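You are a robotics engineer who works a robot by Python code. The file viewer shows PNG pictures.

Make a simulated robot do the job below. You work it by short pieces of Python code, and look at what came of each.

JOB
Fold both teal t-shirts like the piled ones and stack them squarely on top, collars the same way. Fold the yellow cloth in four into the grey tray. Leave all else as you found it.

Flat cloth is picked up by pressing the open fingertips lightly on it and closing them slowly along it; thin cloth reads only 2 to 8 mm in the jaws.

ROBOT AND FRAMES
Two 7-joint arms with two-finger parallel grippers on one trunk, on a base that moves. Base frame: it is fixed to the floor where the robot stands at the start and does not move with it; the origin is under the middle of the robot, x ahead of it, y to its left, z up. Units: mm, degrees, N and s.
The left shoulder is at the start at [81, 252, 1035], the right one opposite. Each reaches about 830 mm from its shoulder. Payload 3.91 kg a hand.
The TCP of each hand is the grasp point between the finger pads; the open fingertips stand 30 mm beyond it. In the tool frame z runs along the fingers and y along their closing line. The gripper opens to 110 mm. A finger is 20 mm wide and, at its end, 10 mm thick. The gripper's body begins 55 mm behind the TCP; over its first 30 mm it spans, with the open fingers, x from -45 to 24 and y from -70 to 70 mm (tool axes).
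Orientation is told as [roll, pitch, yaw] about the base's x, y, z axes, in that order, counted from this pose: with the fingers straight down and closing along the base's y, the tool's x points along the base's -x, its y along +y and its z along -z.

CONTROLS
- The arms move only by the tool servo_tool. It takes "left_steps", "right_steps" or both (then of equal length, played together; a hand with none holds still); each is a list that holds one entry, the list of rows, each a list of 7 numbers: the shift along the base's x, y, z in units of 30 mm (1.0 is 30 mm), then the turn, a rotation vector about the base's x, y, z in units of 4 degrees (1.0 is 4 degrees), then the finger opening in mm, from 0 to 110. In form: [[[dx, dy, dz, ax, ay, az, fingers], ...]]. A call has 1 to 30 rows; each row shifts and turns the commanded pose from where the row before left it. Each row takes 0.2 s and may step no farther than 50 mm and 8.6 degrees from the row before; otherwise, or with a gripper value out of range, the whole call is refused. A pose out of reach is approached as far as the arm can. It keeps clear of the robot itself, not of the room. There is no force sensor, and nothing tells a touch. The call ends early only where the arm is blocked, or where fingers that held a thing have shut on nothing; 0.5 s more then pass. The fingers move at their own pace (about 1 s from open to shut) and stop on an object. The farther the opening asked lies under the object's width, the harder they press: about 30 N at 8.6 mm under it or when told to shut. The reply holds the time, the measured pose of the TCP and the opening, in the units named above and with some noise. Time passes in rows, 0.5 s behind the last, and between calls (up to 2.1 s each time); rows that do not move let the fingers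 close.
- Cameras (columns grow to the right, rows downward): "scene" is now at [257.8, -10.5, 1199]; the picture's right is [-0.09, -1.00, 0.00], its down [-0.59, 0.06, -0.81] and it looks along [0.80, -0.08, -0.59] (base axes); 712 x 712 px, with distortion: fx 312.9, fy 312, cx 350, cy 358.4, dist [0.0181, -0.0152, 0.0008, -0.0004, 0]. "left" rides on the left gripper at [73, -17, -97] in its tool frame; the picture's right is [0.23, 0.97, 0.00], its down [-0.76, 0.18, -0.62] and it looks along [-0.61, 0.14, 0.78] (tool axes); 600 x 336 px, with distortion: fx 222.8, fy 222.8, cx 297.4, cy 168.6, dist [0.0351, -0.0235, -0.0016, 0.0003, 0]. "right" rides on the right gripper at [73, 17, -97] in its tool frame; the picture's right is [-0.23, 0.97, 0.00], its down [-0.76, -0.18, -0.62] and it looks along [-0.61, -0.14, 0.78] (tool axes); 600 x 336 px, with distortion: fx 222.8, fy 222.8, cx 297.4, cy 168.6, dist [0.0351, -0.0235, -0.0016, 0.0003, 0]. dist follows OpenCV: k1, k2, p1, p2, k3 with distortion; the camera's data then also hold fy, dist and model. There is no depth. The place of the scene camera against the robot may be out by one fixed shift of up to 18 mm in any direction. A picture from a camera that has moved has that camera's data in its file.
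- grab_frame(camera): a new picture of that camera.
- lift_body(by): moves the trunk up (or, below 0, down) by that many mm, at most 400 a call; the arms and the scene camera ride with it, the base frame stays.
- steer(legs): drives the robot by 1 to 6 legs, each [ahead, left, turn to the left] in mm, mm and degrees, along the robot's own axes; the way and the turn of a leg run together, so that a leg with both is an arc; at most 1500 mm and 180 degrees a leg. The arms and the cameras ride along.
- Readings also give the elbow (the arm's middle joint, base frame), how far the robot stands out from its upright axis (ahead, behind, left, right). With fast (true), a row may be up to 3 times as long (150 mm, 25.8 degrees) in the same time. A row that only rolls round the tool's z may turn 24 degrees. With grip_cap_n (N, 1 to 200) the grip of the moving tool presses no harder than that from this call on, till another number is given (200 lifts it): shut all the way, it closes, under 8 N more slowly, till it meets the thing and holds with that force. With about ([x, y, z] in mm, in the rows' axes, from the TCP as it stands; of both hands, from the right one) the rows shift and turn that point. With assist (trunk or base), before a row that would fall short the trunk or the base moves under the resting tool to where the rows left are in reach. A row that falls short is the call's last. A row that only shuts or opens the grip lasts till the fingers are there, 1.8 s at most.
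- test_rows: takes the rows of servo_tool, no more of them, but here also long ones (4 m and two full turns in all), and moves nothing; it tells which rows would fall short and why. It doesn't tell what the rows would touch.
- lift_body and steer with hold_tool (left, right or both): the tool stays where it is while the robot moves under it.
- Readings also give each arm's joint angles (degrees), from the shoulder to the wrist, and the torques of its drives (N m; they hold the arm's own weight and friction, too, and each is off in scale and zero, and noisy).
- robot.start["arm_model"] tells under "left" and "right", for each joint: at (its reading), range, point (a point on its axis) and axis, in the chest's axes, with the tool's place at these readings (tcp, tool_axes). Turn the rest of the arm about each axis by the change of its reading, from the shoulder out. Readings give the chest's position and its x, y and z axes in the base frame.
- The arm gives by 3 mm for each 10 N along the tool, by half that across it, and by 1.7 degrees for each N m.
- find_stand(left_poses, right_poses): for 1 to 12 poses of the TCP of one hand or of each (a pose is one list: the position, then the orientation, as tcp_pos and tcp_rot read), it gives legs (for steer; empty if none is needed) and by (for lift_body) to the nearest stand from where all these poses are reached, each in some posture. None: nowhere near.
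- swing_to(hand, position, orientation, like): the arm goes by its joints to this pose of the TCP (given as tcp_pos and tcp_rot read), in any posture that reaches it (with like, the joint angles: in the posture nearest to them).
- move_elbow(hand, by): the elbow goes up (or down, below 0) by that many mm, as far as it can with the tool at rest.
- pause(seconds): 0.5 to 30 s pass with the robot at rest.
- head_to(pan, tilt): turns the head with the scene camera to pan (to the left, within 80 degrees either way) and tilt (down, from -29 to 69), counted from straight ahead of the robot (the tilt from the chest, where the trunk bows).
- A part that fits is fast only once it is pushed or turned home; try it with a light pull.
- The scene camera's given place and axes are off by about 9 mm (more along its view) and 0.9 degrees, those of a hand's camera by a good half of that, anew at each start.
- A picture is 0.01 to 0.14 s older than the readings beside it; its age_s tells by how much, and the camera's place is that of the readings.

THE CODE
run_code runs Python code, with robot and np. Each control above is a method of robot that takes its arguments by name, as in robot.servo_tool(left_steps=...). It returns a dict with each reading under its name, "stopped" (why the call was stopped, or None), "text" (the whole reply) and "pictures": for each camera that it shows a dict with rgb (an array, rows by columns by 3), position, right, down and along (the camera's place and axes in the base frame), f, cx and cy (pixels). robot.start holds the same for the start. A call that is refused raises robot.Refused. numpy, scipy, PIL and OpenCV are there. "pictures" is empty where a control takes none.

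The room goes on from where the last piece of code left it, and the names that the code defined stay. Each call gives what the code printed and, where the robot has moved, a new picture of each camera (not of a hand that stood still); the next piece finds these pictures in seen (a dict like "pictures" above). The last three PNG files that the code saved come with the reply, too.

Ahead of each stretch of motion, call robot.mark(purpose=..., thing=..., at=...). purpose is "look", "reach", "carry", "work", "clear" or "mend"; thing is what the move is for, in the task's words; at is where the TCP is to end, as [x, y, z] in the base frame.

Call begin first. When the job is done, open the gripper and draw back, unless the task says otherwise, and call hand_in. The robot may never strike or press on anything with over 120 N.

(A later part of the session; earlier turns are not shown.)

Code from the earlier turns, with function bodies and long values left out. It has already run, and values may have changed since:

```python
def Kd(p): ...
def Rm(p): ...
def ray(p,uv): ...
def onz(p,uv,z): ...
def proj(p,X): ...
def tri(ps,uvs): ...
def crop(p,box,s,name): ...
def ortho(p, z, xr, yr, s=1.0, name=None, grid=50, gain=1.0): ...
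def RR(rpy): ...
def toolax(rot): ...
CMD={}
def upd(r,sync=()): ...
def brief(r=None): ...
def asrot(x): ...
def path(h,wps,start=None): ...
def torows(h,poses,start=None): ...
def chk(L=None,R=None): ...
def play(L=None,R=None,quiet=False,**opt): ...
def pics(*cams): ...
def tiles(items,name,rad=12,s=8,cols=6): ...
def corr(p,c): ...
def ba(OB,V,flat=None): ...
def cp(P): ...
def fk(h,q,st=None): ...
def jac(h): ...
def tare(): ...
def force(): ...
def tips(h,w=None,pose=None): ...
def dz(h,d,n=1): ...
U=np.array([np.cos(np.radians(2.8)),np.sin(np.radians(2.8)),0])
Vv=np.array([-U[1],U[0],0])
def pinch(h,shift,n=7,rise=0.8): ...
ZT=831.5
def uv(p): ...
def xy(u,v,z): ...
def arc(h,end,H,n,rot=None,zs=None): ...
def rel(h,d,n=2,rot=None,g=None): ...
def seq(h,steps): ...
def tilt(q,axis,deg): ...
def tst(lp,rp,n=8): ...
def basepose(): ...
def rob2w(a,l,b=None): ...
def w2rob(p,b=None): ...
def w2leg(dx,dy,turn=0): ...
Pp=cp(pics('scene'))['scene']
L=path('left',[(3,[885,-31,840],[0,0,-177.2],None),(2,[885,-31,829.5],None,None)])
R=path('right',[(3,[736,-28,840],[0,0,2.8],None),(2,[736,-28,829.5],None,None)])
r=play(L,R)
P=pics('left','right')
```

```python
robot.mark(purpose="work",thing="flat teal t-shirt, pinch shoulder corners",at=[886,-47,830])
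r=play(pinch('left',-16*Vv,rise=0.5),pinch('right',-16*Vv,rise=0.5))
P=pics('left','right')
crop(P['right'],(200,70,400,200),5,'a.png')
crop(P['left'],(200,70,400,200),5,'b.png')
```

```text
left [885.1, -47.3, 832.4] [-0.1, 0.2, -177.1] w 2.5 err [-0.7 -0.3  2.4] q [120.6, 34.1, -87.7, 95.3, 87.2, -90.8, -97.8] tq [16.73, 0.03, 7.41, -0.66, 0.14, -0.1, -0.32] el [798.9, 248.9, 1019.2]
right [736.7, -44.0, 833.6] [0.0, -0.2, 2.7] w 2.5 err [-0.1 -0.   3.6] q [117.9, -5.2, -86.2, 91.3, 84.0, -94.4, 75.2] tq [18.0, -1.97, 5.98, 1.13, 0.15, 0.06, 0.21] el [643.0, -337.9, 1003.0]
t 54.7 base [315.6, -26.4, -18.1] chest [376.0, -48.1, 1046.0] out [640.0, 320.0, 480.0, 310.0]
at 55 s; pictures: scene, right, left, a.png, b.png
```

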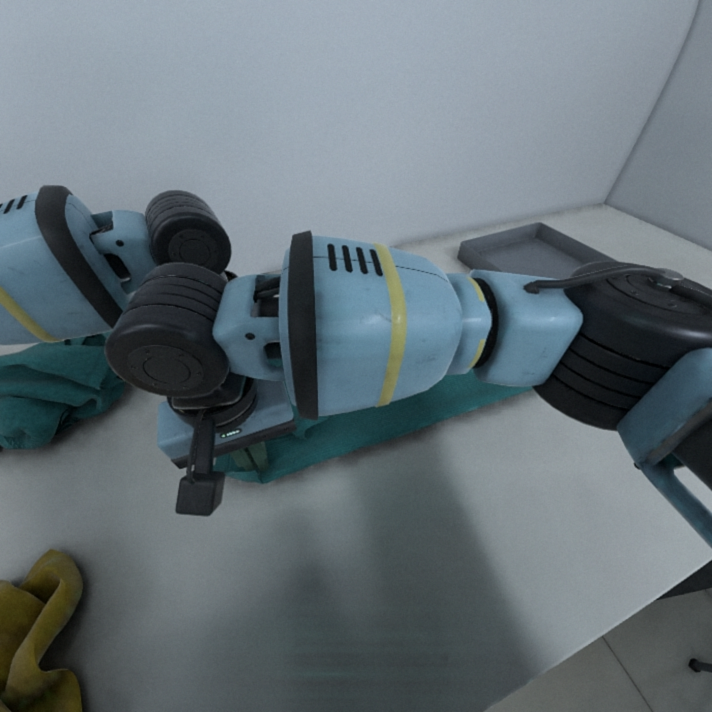

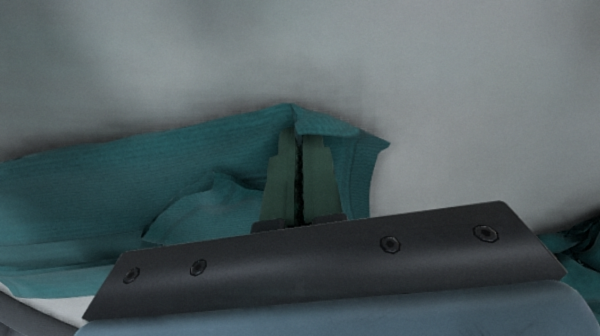

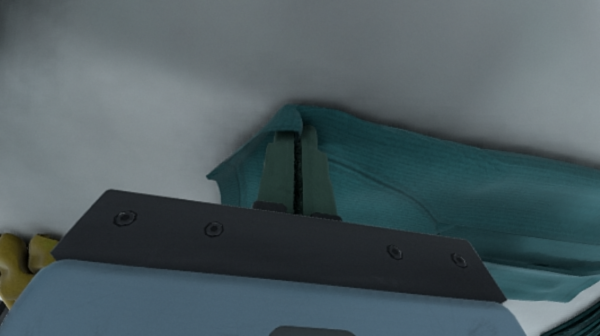

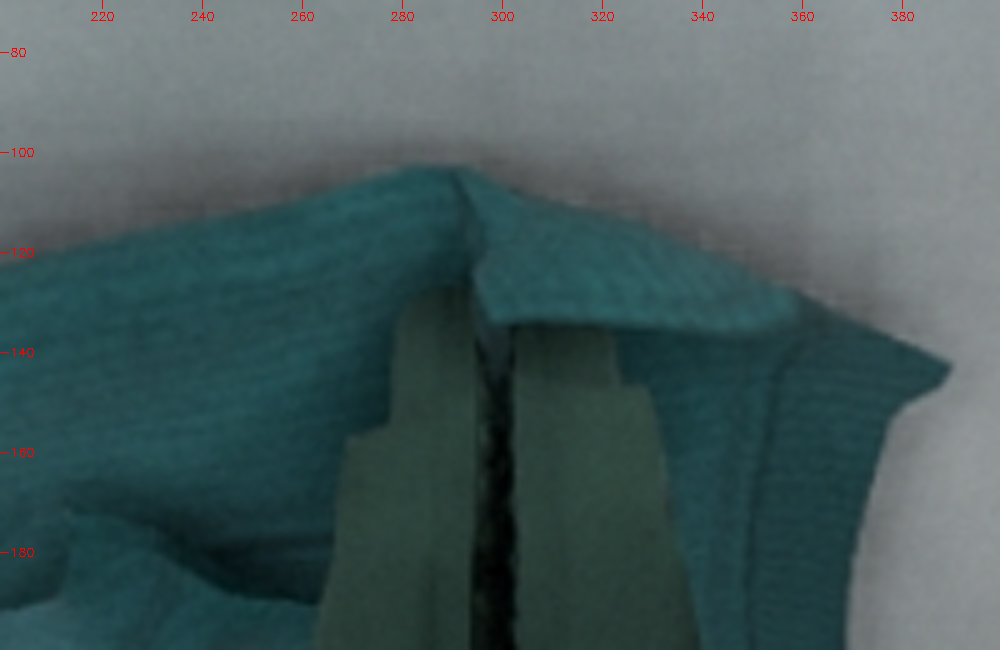

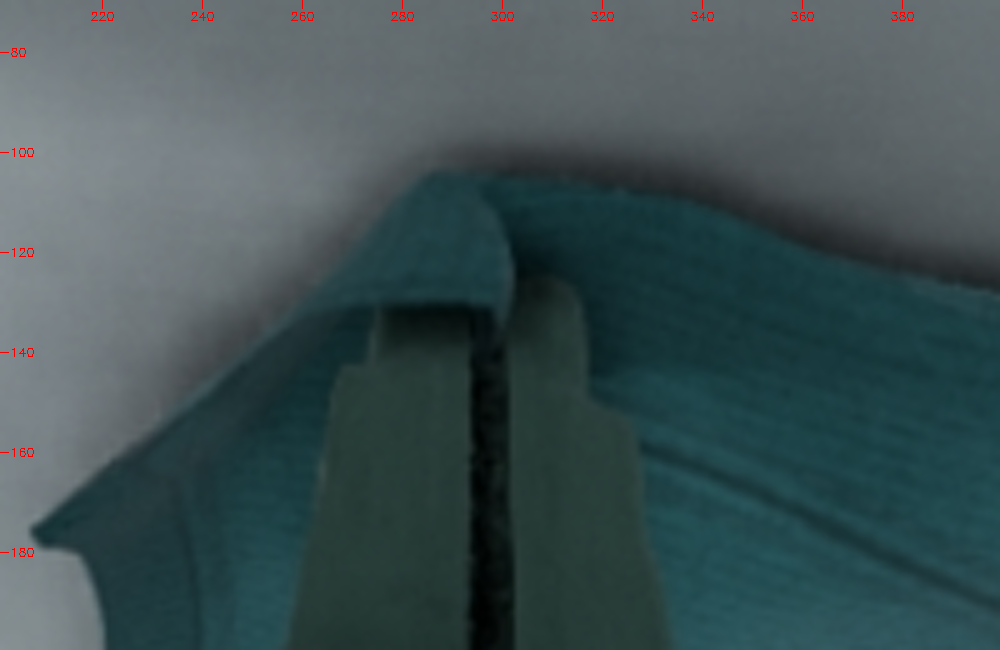

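```python
ql=tilt([0,0,-177.2],U,-2.6);qr=tilt([0,0,2.8],U,-2.6)
L=path('left',[(1,CMD['left'][0]+[0,3,5],None,12),(3,[885,-26.5,838],ql,42),(2,[885,-26.5,829.5],None,None)])
R=path('right',[(1,CMD['right'][0]+[0,3,5],None,12),(3,[736,-23,838],qr,42),(2,[736,-23,829.8],None,None)])
chk(L,R)
robot.mark(purpose="mend",thing="flat teal t-shirt, pinch shoulder corners anew",at=[885,-26,830])
r=play(L,R)
P=pics('left','right')
crop(P['right'],(200,70,400,200),5,'a.png')
crop(P['left'],(200,70,400,200),5,'b.png')
```

```text
left 6 max step 7.800000000000001 max turn 0.88
right 6 max step 7.800000000000001 max turn 0.88
every row is in reach
left [885.2, -26.6, 831.8] [2.9, 0.2, -177.1] w 41.5 err [ 0.2 -0.1  2.3] q [119.2, 39.1, -86.3, 99.1, 86.9, -88.5, -99.1] tq [15.53, 0.83, 7.93, -0.23, 0.03, -0.14, -0.19] el [791.9, 276.9, 1016.0]
right [735.7, -22.8, 832.9] [-2.7, -0.1, 2.7] w 41.6 err [-0.3  0.2  3.1] q [119.0, -10.1, -87.8, 87.0, 84.4, -95.4, 76.0] tq [17.75, -1.98, 6.43, 1.32, 0.16, 0.19, 0.24] el [646.1, -309.1, 1010.0]
t 56.4 base [315.6, -26.4, -18.1] chest [375.7, -47.9, 1047.1] out [630.0, 320.0, 510.0, 320.0]
at 56 s; pictures: scene, right, left, a.png, b.png
```

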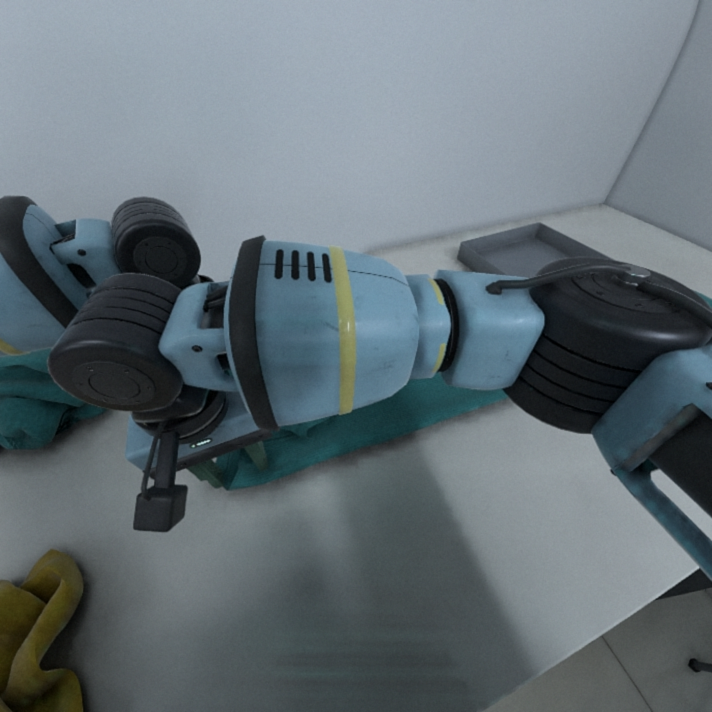

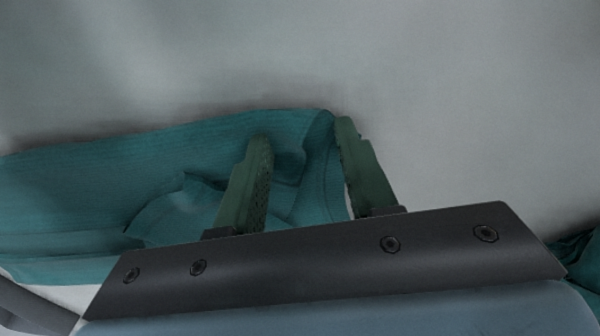

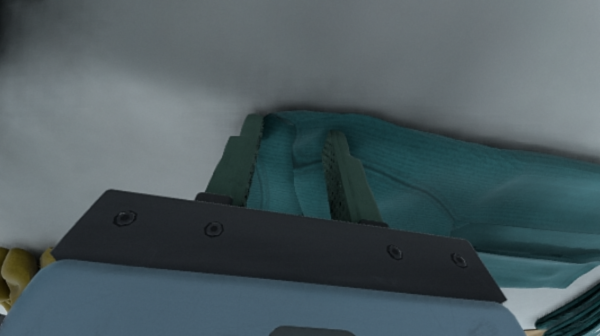

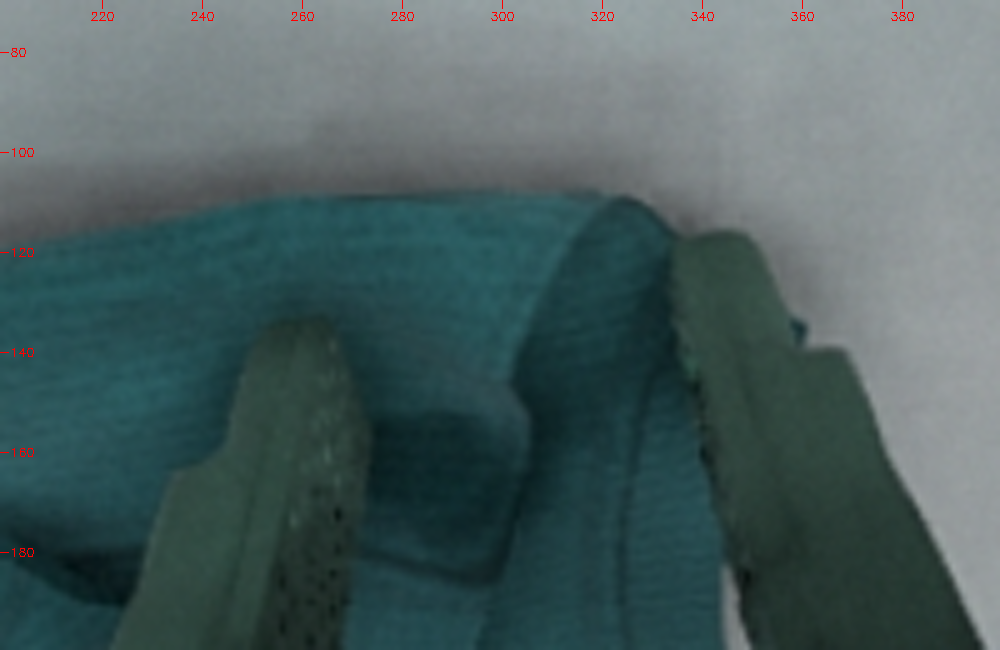

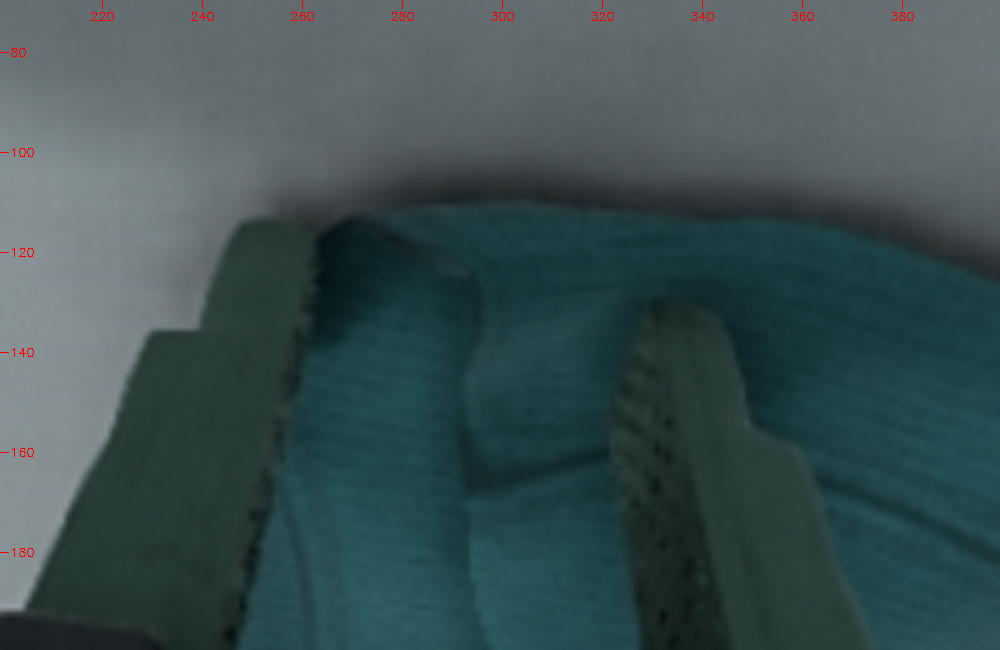

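```python
def pinch2(h,dirv,q0,dh=2.3,n=7,wend=8,drop=0.0,keep=1.0):
    """inner finger stays; dirv: direction in which the outer finger moves; outer tip kept dh lower"""
    p,q,g=CMD[h]; dirv=np.array(dirv,float); ax=np.cross([0,0,1.],dirv)
    tip=p+30*toolax(q)[:,2]; out=[]
    for i in range(1,n+1):
        f=i/n; w=g+(wend-g)*f; th=np.degrees(np.arcsin(dh/(w+10)))
        qq=tilt(q0,ax,-th); t=tip+dirv*keep*(g-w)/2+[0,0,-drop*f]
        out.append((t-30*toolax(qq)[:,2],qq,w))
    out+=[(out[-1][0],out[-1][1],0.)]*2
    return out
L=pinch2('left',-Vv,[0,0,-177.2]);R=pinch2('right',-Vv,[0,0,2.8])
print([ (np.round(a[0],1),np.round(a[1].as_euler('xyz',degrees=True),1),a[2]) for a in R[::3]])
robot.mark(purpose="work",thing="flat teal t-shirt, pinch shoulder corners",at=[886,-42,830])
r=play(L,R)
P=pics('left','right')
crop(P['right'],(200,70,400,200),5,'a.png')
crop(P['left'],(200,70,400,200),5,'b.png')
```

```text
[(array([736.1, -25.3, 829.8]), array([-2.8,  0. ,  2.8]), 37.142857142857146), (array([736.4, -31.9, 829.8]), array([-4. ,  0. ,  2.8]), 22.571428571428573), (array([736.7, -37.5, 829.6]), array([-7.3,  0. ,  2.8]), 8.0)]
left [885.0, -41.2, 832.2] [7.6, 0.1, -177.4] w 6.6 err [-0.7 -0.2  2.9] q [117.7, 39.2, -84.5, 99.3, 86.8, -84.9, -99.5] tq [15.38, 0.43, 6.72, -0.58, -0.05, 0.0, -0.14] el [791.0, 277.9, 1008.9]
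right [736.7, -37.0, 833.3] [-7.4, -0.2, 2.8] w 5.7 err [-0.   0.5  3.7] q [120.2, -10.3, -89.1, 86.8, 84.4, -98.5, 75.9] tq [17.74, -1.8, 5.78, 1.07, 0.29, -0.23, 0.2] el [647.0, -308.0, 1016.0]
t 58.9 base [315.6, -26.4, -18.1] chest [375.6, -47.7, 1047.0] out [630.0, 320.0, 510.0, 320.0]
at 59 s; pictures: scene, right, left, a.png, b.png
```

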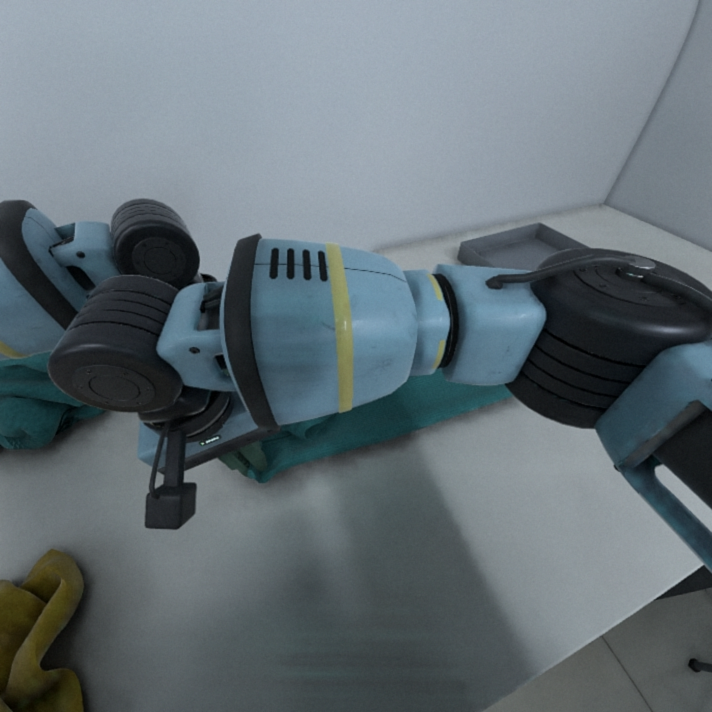

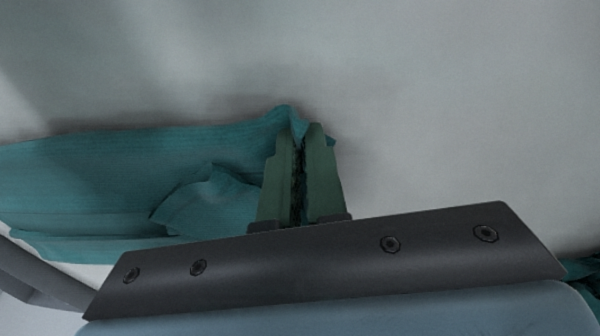

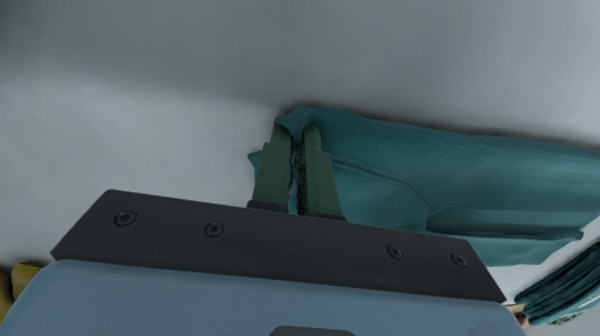

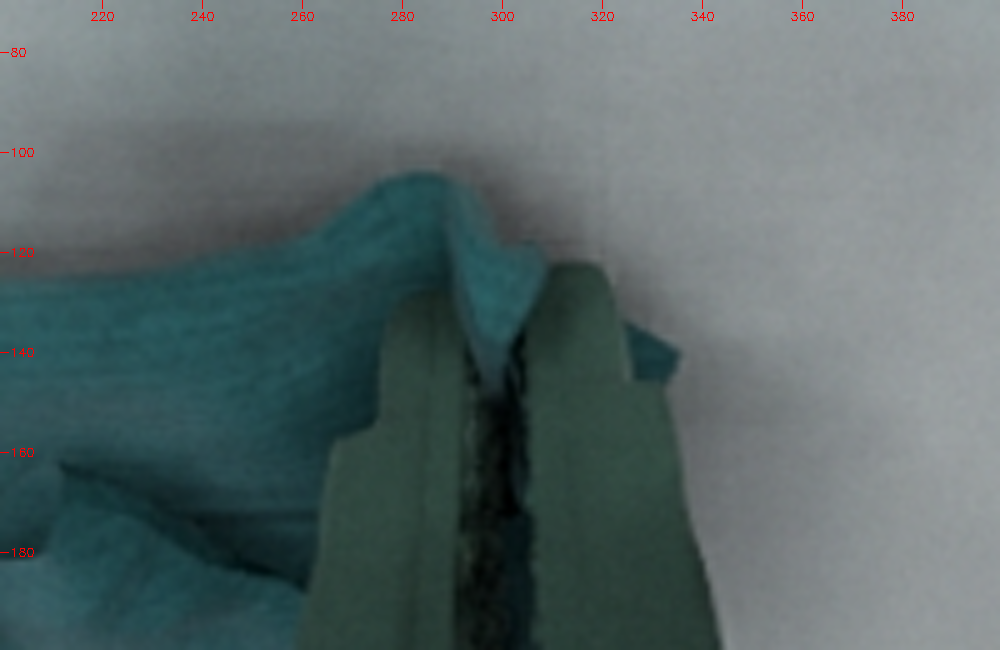

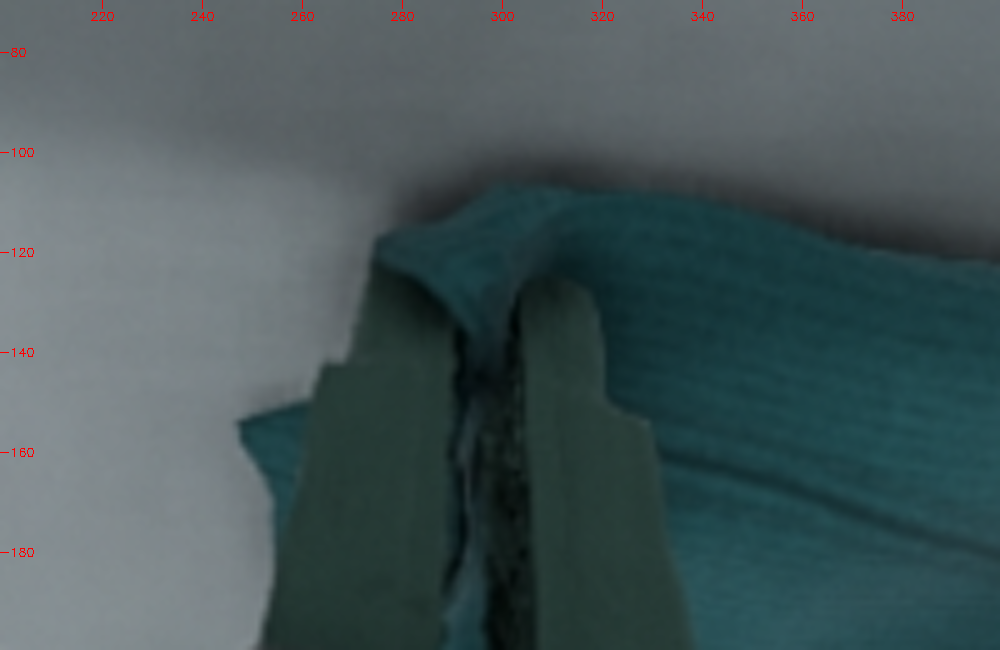

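```python
def tipof(h): 
    p,q,g=CMD[h]; return p+30*toolax(q)[:,2]
print(uv(tipof('left')),uv(tipof('right')))
ul,vl=uv(tipof('left'));ur,vr=uv(tipof('right'))
L=path('left',[(2,xy(ul,vl-6,ZT+32),[0,0,-177.2],None),(2,xy(ul-1,vl-32,ZT+76),None,None),(3,xy(ul-2,vl-82,ZT+105),None,None)])
R=path('right',[(2,xy(ur,vr-6,ZT+32),[0,0,2.8],None),(2,xy(ur-1,vr-35,ZT+76),None,None),(3,xy(ur-2,vr-91,ZT+105),None,None)])
chk(L,R)
robot.mark(purpose="work",thing="flat teal t-shirt, fold in half",at=[895,-411,860])
r=play(L,R)
```

```text
(np.float64(84.13958650985836), np.float64(101.17161631977254)) (np.float64(-64.51155375973067), np.float64(111.94605350001395))
left 7 max step 25.8 max turn 3.68
right 7 max step 26.7 max turn 3.68
every row is in reach
left [887.2, -126.5, 936.9] [0.2, 0.0, -177.4] w 6.4 err [-0.7  0.3  0.4] q [129.8, 19.7, -83.1, 80.2, 94.2, -99.5, -98.0] tq [19.16, 0.37, 8.43, -1.32, -0.11, -0.07, -0.24] el [801.9, 166.1, 1073.0]
right [738.9, -133.1, 936.8] [-0.2, -0.1, 2.8] w 4.7 err [-0.4 -0.8  0.3] q [129.1, 8.2, -80.1, 98.6, 96.7, -99.9, 70.4] tq [20.85, -0.63, 8.16, 0.2, 0.32, -0.11, 0.18] el [623.0, -413.0, 1072.0]
t 61.7 base [315.6, -26.4, -18.1] chest [376.2, -47.8, 1047.0] out [660.0, 320.0, 410.0, 330.0]
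at 62 s; pictures: scene, right, left
```

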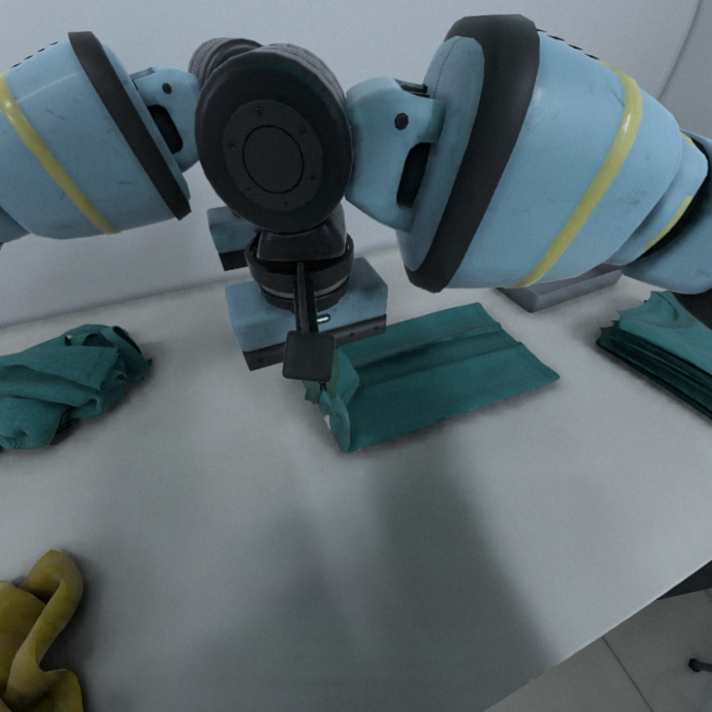

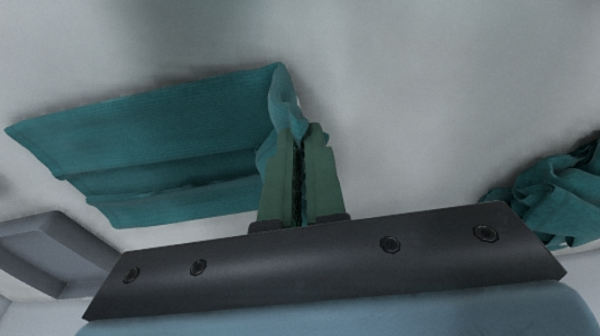

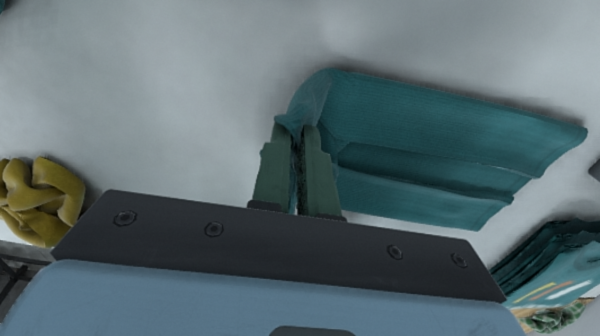

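```python
r=robot.steer(legs=[w2leg(7,-215)]); upd(r,('left','right')); brief(r)
P=cp(pics())
ortho(P['left'],808,(680,980),(-560,-180),2.5,'a.png',50)
ortho(P['right'],808,(680,980),(-560,-180),2.5,'b.png',50)
```

```text
left [894.4, -340.2, 937.0] [0.2, 0.0, -177.4] w 6.4 err [0. 0. 0.] q [129.8, 19.7, -83.2, 80.2, 94.2, -99.5, -98.0] tq [20.08, 0.2, 8.23, -1.05, -0.15, 0.03, -0.23] el [808.9, -48.0, 1073.0]
right [746.3, -346.8, 936.5] [-0.2, -0.1, 2.8] w 4.7 err [0. 0. 0.] q [129.0, 8.2, -80.1, 98.5, 96.7, -99.9, 70.3] tq [22.07, -1.08, 7.95, -0.13, 0.25, -0.16, 0.19] el [630.0, -627.1, 1070.8]
t 64.9 base [319.2, -243.0, -18.4] chest [383.4, -261.7, 1046.8] out [660.0, 320.0, 410.0, 330.0]
at 65 s; pictures: scene, right, left, a.png, b.png
```

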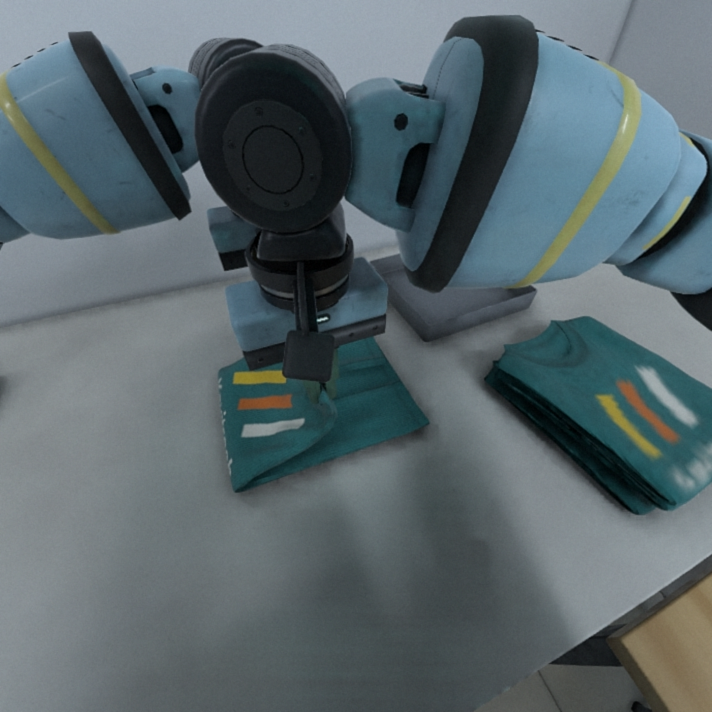

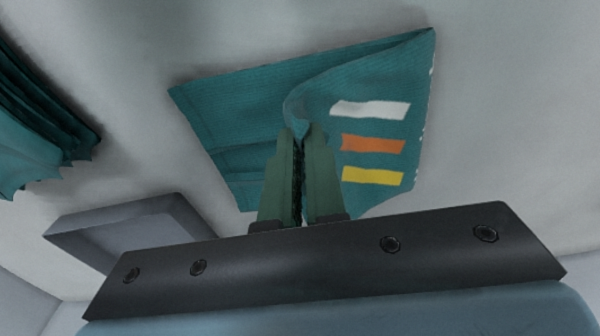

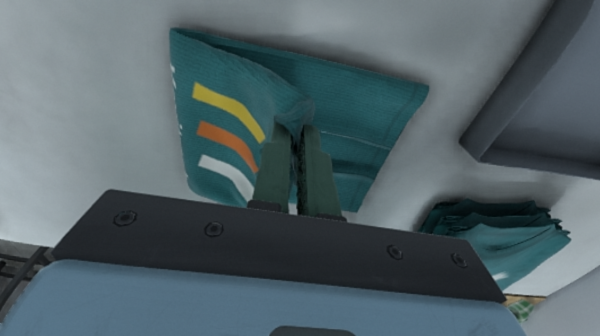

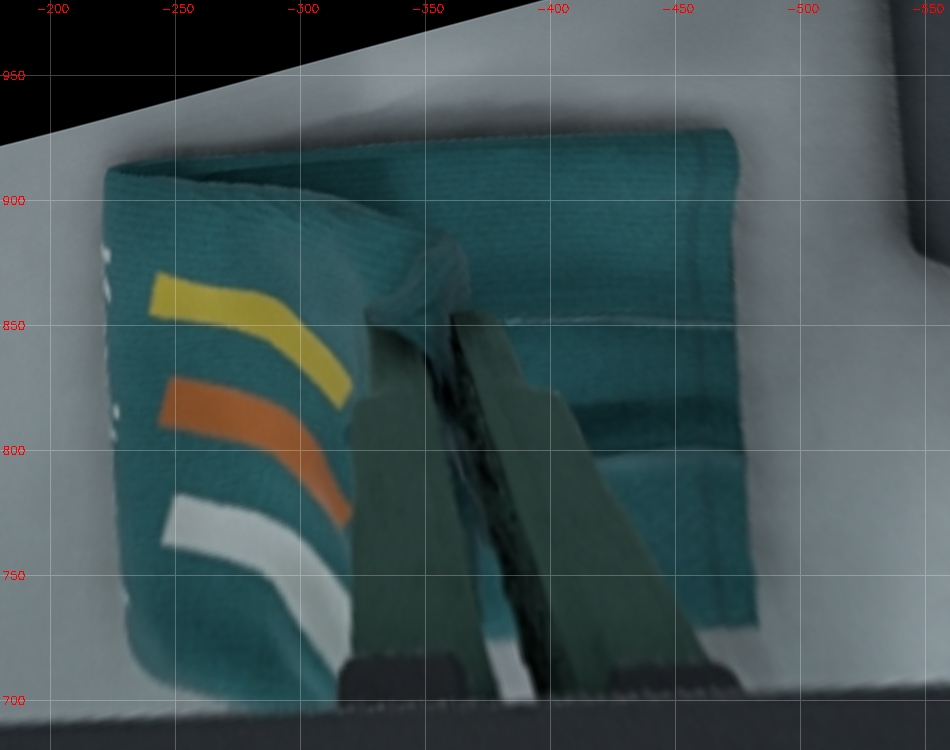

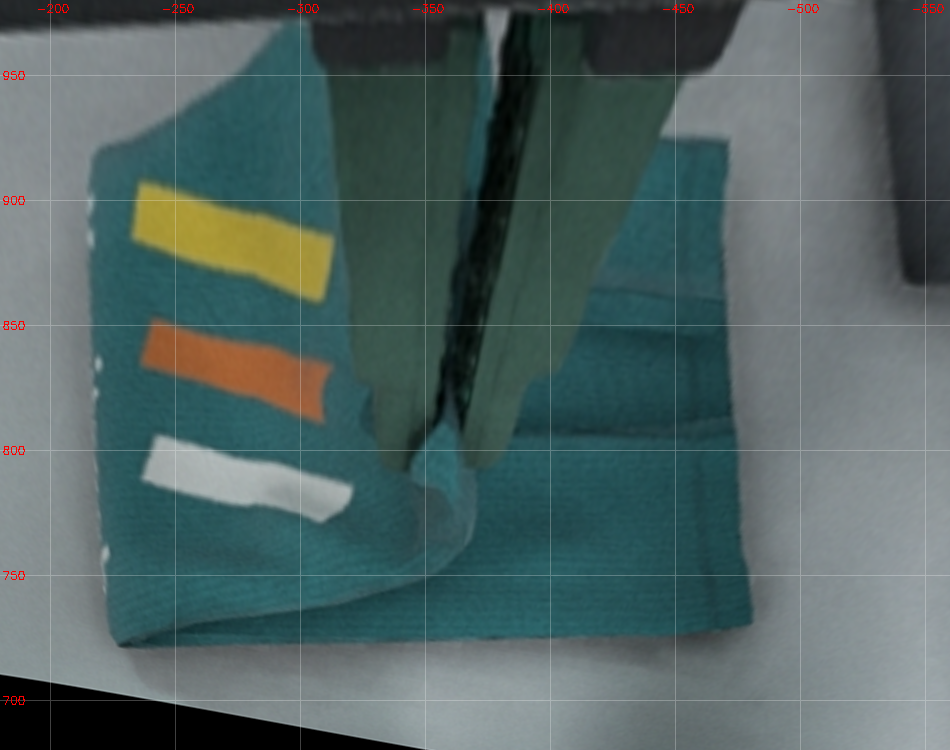

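```python
print(uv(tipof('left')),uv(tipof('right')))
L=path('left',[(3,xy(80,-236,ZT+72),None,None),(3,xy(78,-258,ZT+34),None,None)])
R=path('right',[(3,xy(-68,-238,ZT+72),None,None),(3,xy(-70,-264,ZT+34),None,None)])
chk(L,R)
r=play(L,R)
P=cp(pics())
ortho(P['left'],812,(680,980),(-560,-180),2.5,'a.png',50)
ortho(P['right'],812,(680,980),(-560,-180),2.5,'b.png',50)
```

```text
(np.float64(78.20382587656488), np.float64(-194.35688606090588)) (np.float64(-69.98904647295065), np.float64(-193.71435629861637))
left 6 max step 19.5 max turn 0.0
right 6 max step 20.1 max turn 0.0
every row is in reach
left [897.3, -404.5, 865.2] [0.2, 0.0, -177.5] w 6.4 err [-0.  -0.6 -0.3] q [123.5, 8.9, -85.7, 68.3, 88.2, -93.6, -100.0] tq [21.16, -0.2, 7.18, -0.43, -0.12, -0.06, -0.26] el [802.0, -111.0, 1035.9]
right [750.1, -416.6, 866.3] [-0.2, -0.1, 2.8] w 4.7 err [0.3 0.5 0.8] q [121.6, 19.4, -84.0, 104.8, 89.1, -95.7, 64.2] tq [21.72, -1.75, 7.8, 1.19, 0.26, -0.23, 0.2] el [603.0, -686.1, 1025.9]
t 67.1 base [319.2, -243.4, -18.4] chest [383.5, -262.3, 1046.9] out [690.0, 320.0, 340.0, 390.0]
at 67 s; pictures: scene, right, left, a.png, b.png
```

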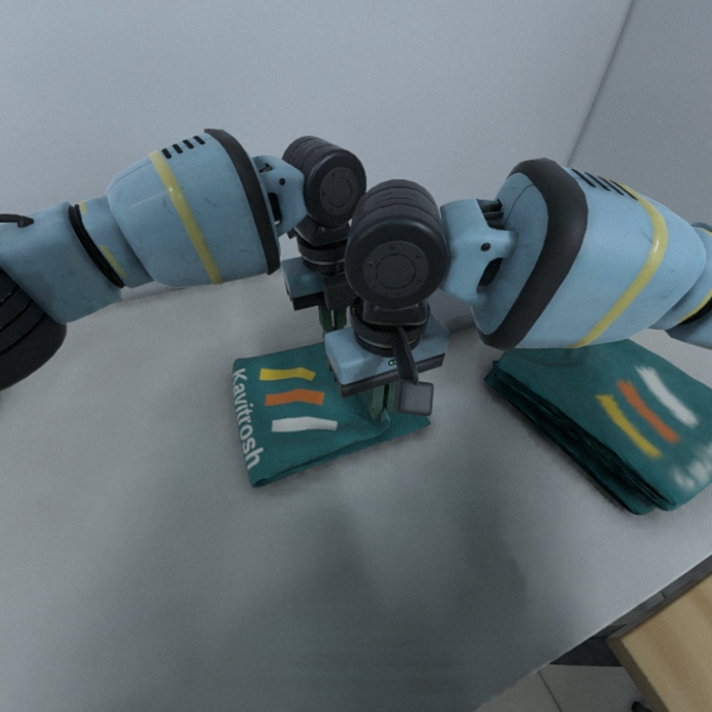

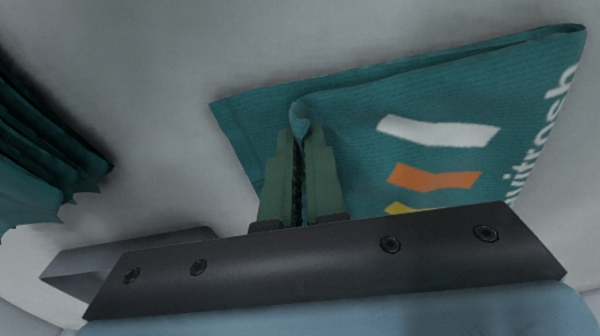

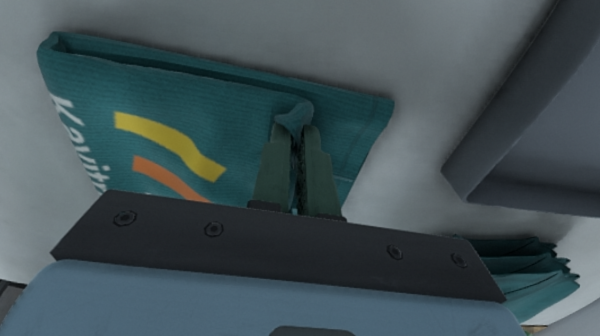

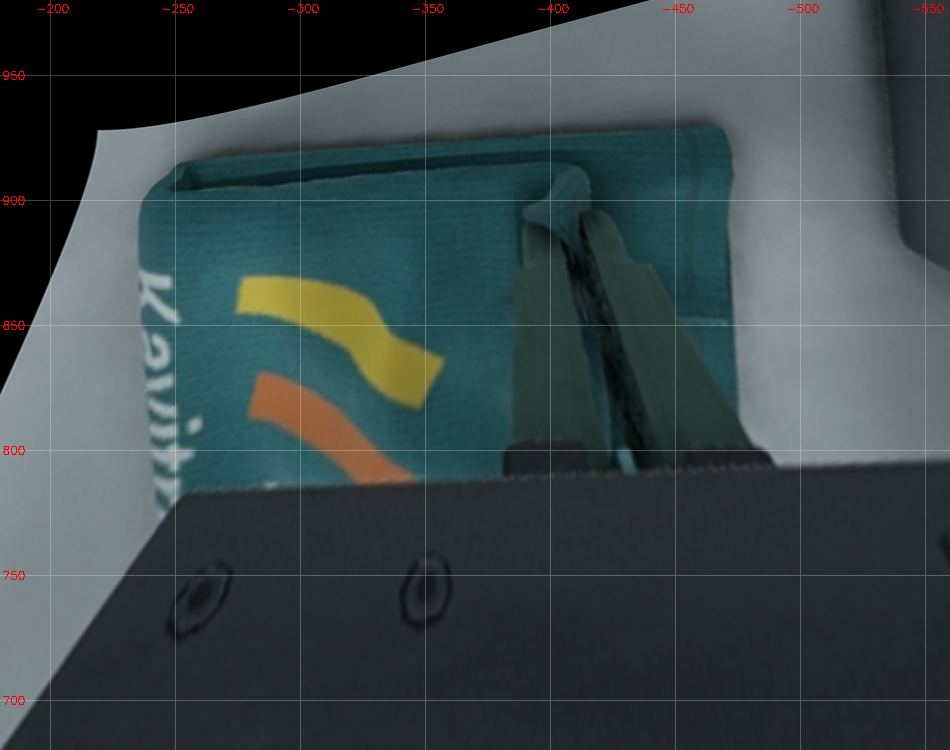

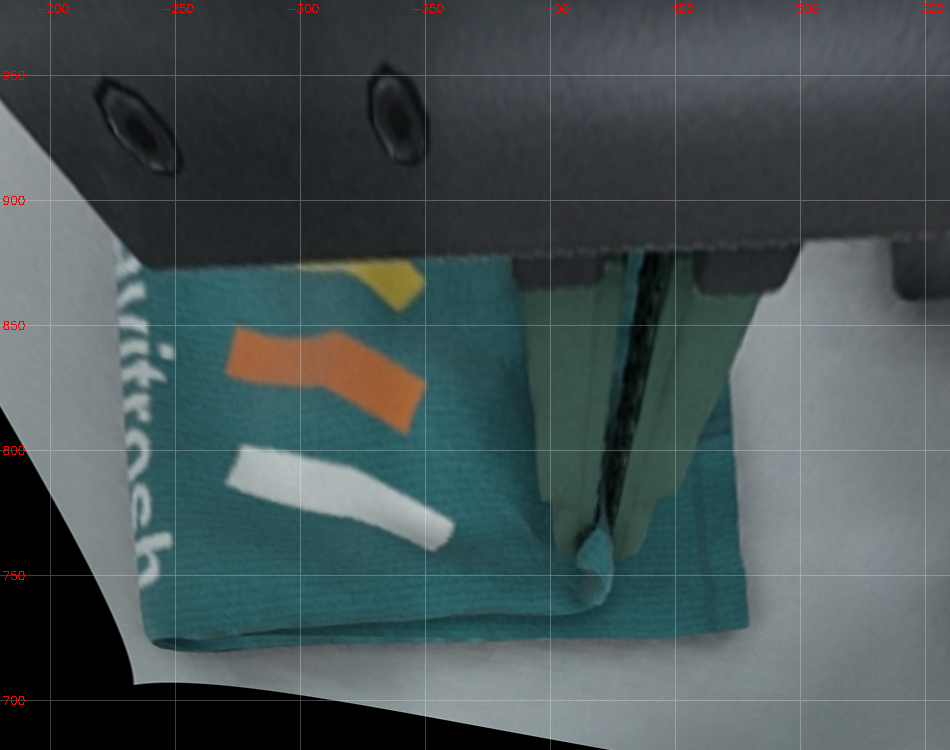

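```python
crop(P['scene'],(210,300,460,510),4,'a.png')
crop(Pp,(480,290,712,530),4,'b.png')
crop(P['left'],(20,20,320,220),3.5,'c.png')
```

```text
at 67 s; pictures: a.png, b.png, c.png
```

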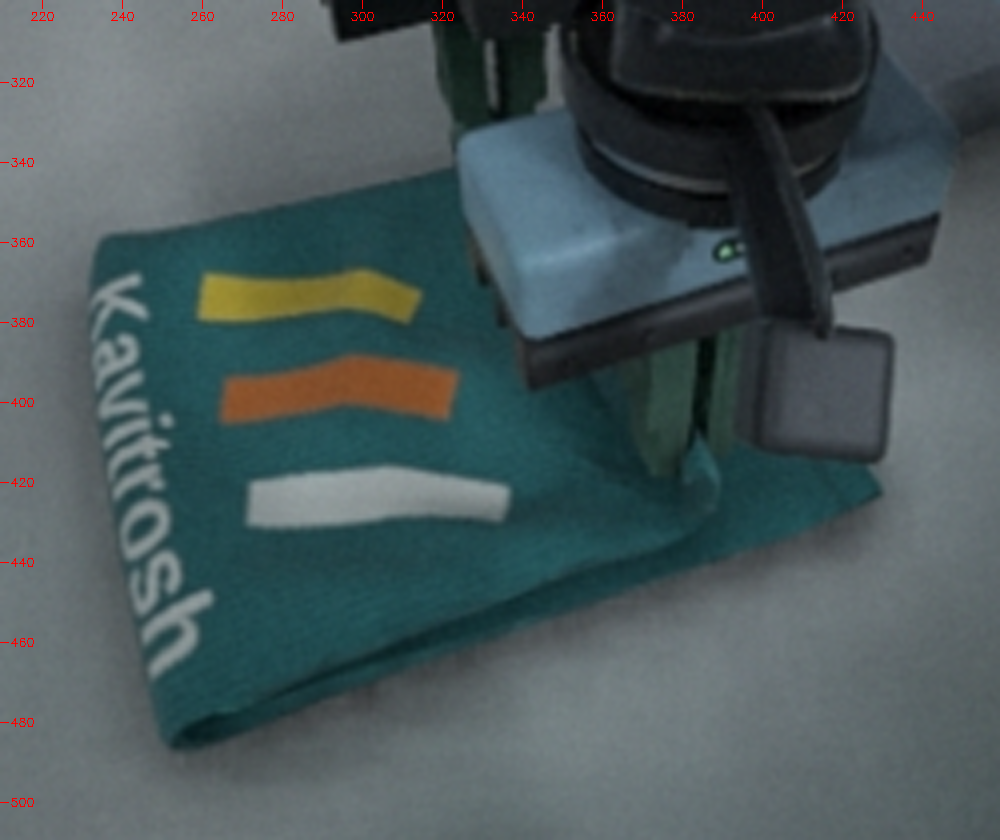

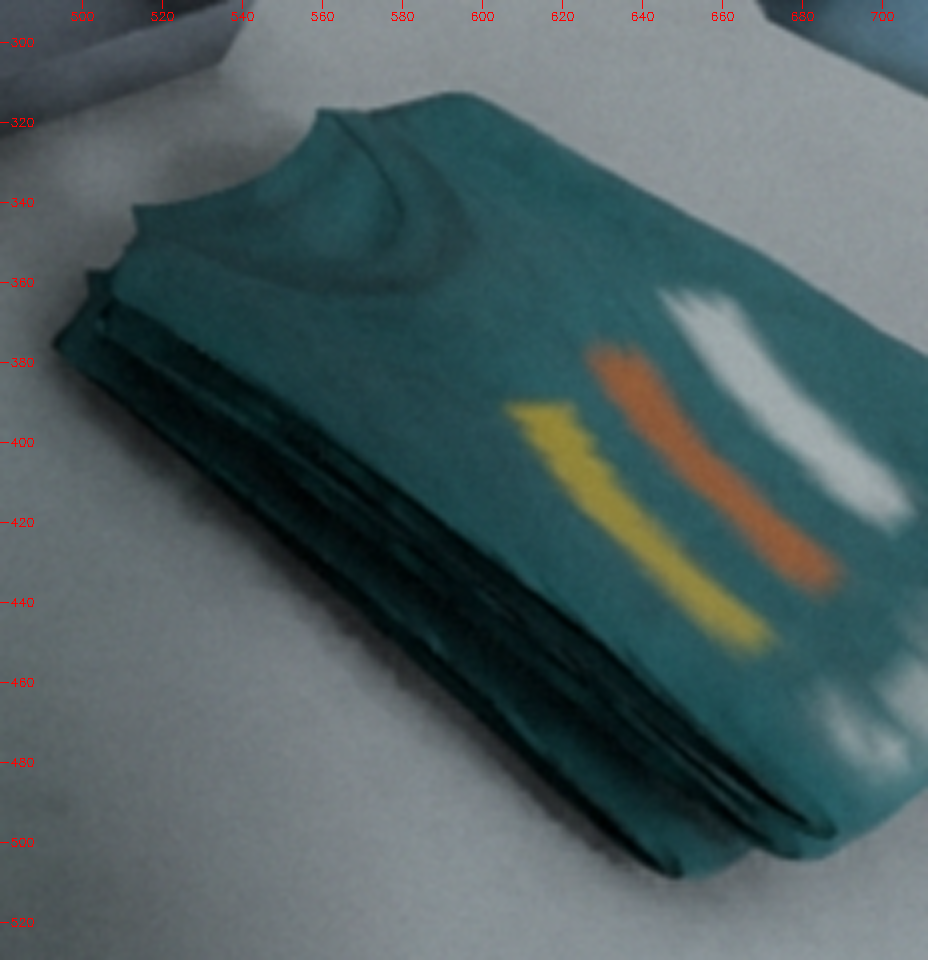

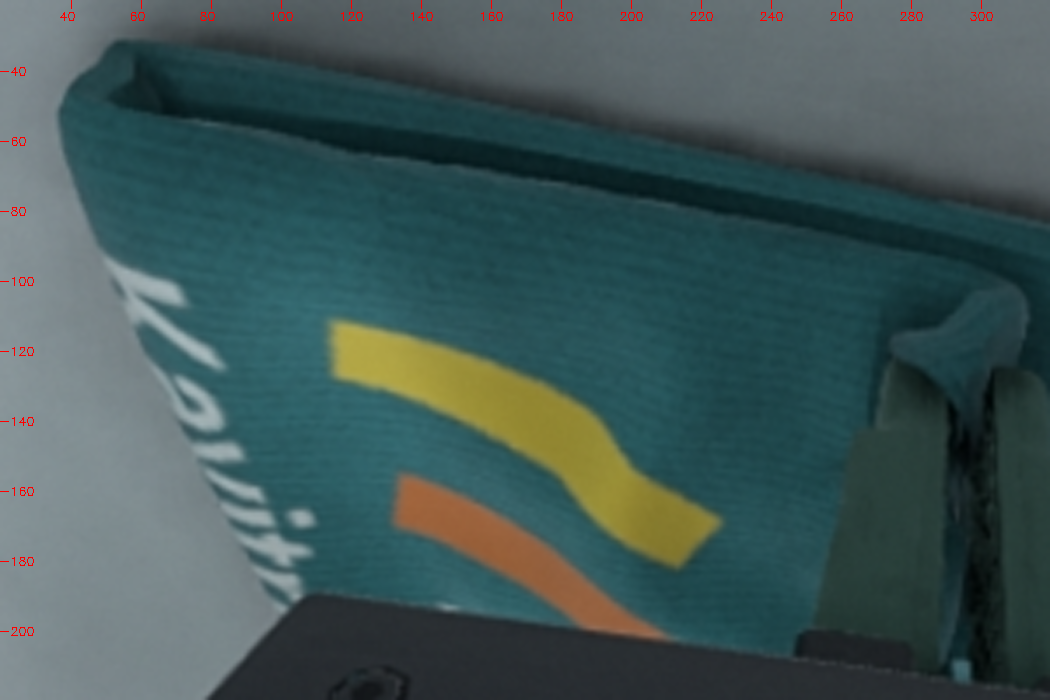

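```python
L=seq('left',[(4,[0,0,-3],None,58)]);R=seq('right',[(4,[0,0,-3],None,58)])
robot.mark(purpose="clear",thing="flat teal t-shirt, let go and stroke the collar flat",at=[900,-470,860])
r=play(L,R)
P=cp(pics())
crop(P['right'],(180,60,440,230),4,'a.png')
crop(P['left'],(180,60,440,230),4,'b.png')
```

```text
left [897.3, -404.4, 862.6] [0.2, 0.0, -177.4] w 57.5 err [-0.  -0.5  0.1] q [123.2, 8.9, -85.8, 68.3, 88.0, -93.4, -100.0] tq [20.58, 0.26, 7.45, -0.66, -0.06, -0.06, -0.16] el [802.0, -111.1, 1033.9]
right [749.8, -416.6, 862.4] [-0.2, -0.2, 2.8] w 57.8 err [ 0.   0.5 -0.1] q [121.2, 19.4, -84.2, 104.8, 88.7, -95.5, 64.2] tq [21.63, -1.08, 8.05, 0.84, 0.06, 0.06, 0.2] el [603.0, -685.9, 1023.9]
t 73.6 base [319.2, -243.4, -18.4] chest [383.5, -262.4, 1046.9] out [690.0, 320.0, 340.0, 390.0]
at 74 s; pictures: scene, right, left, a.png, b.png
```

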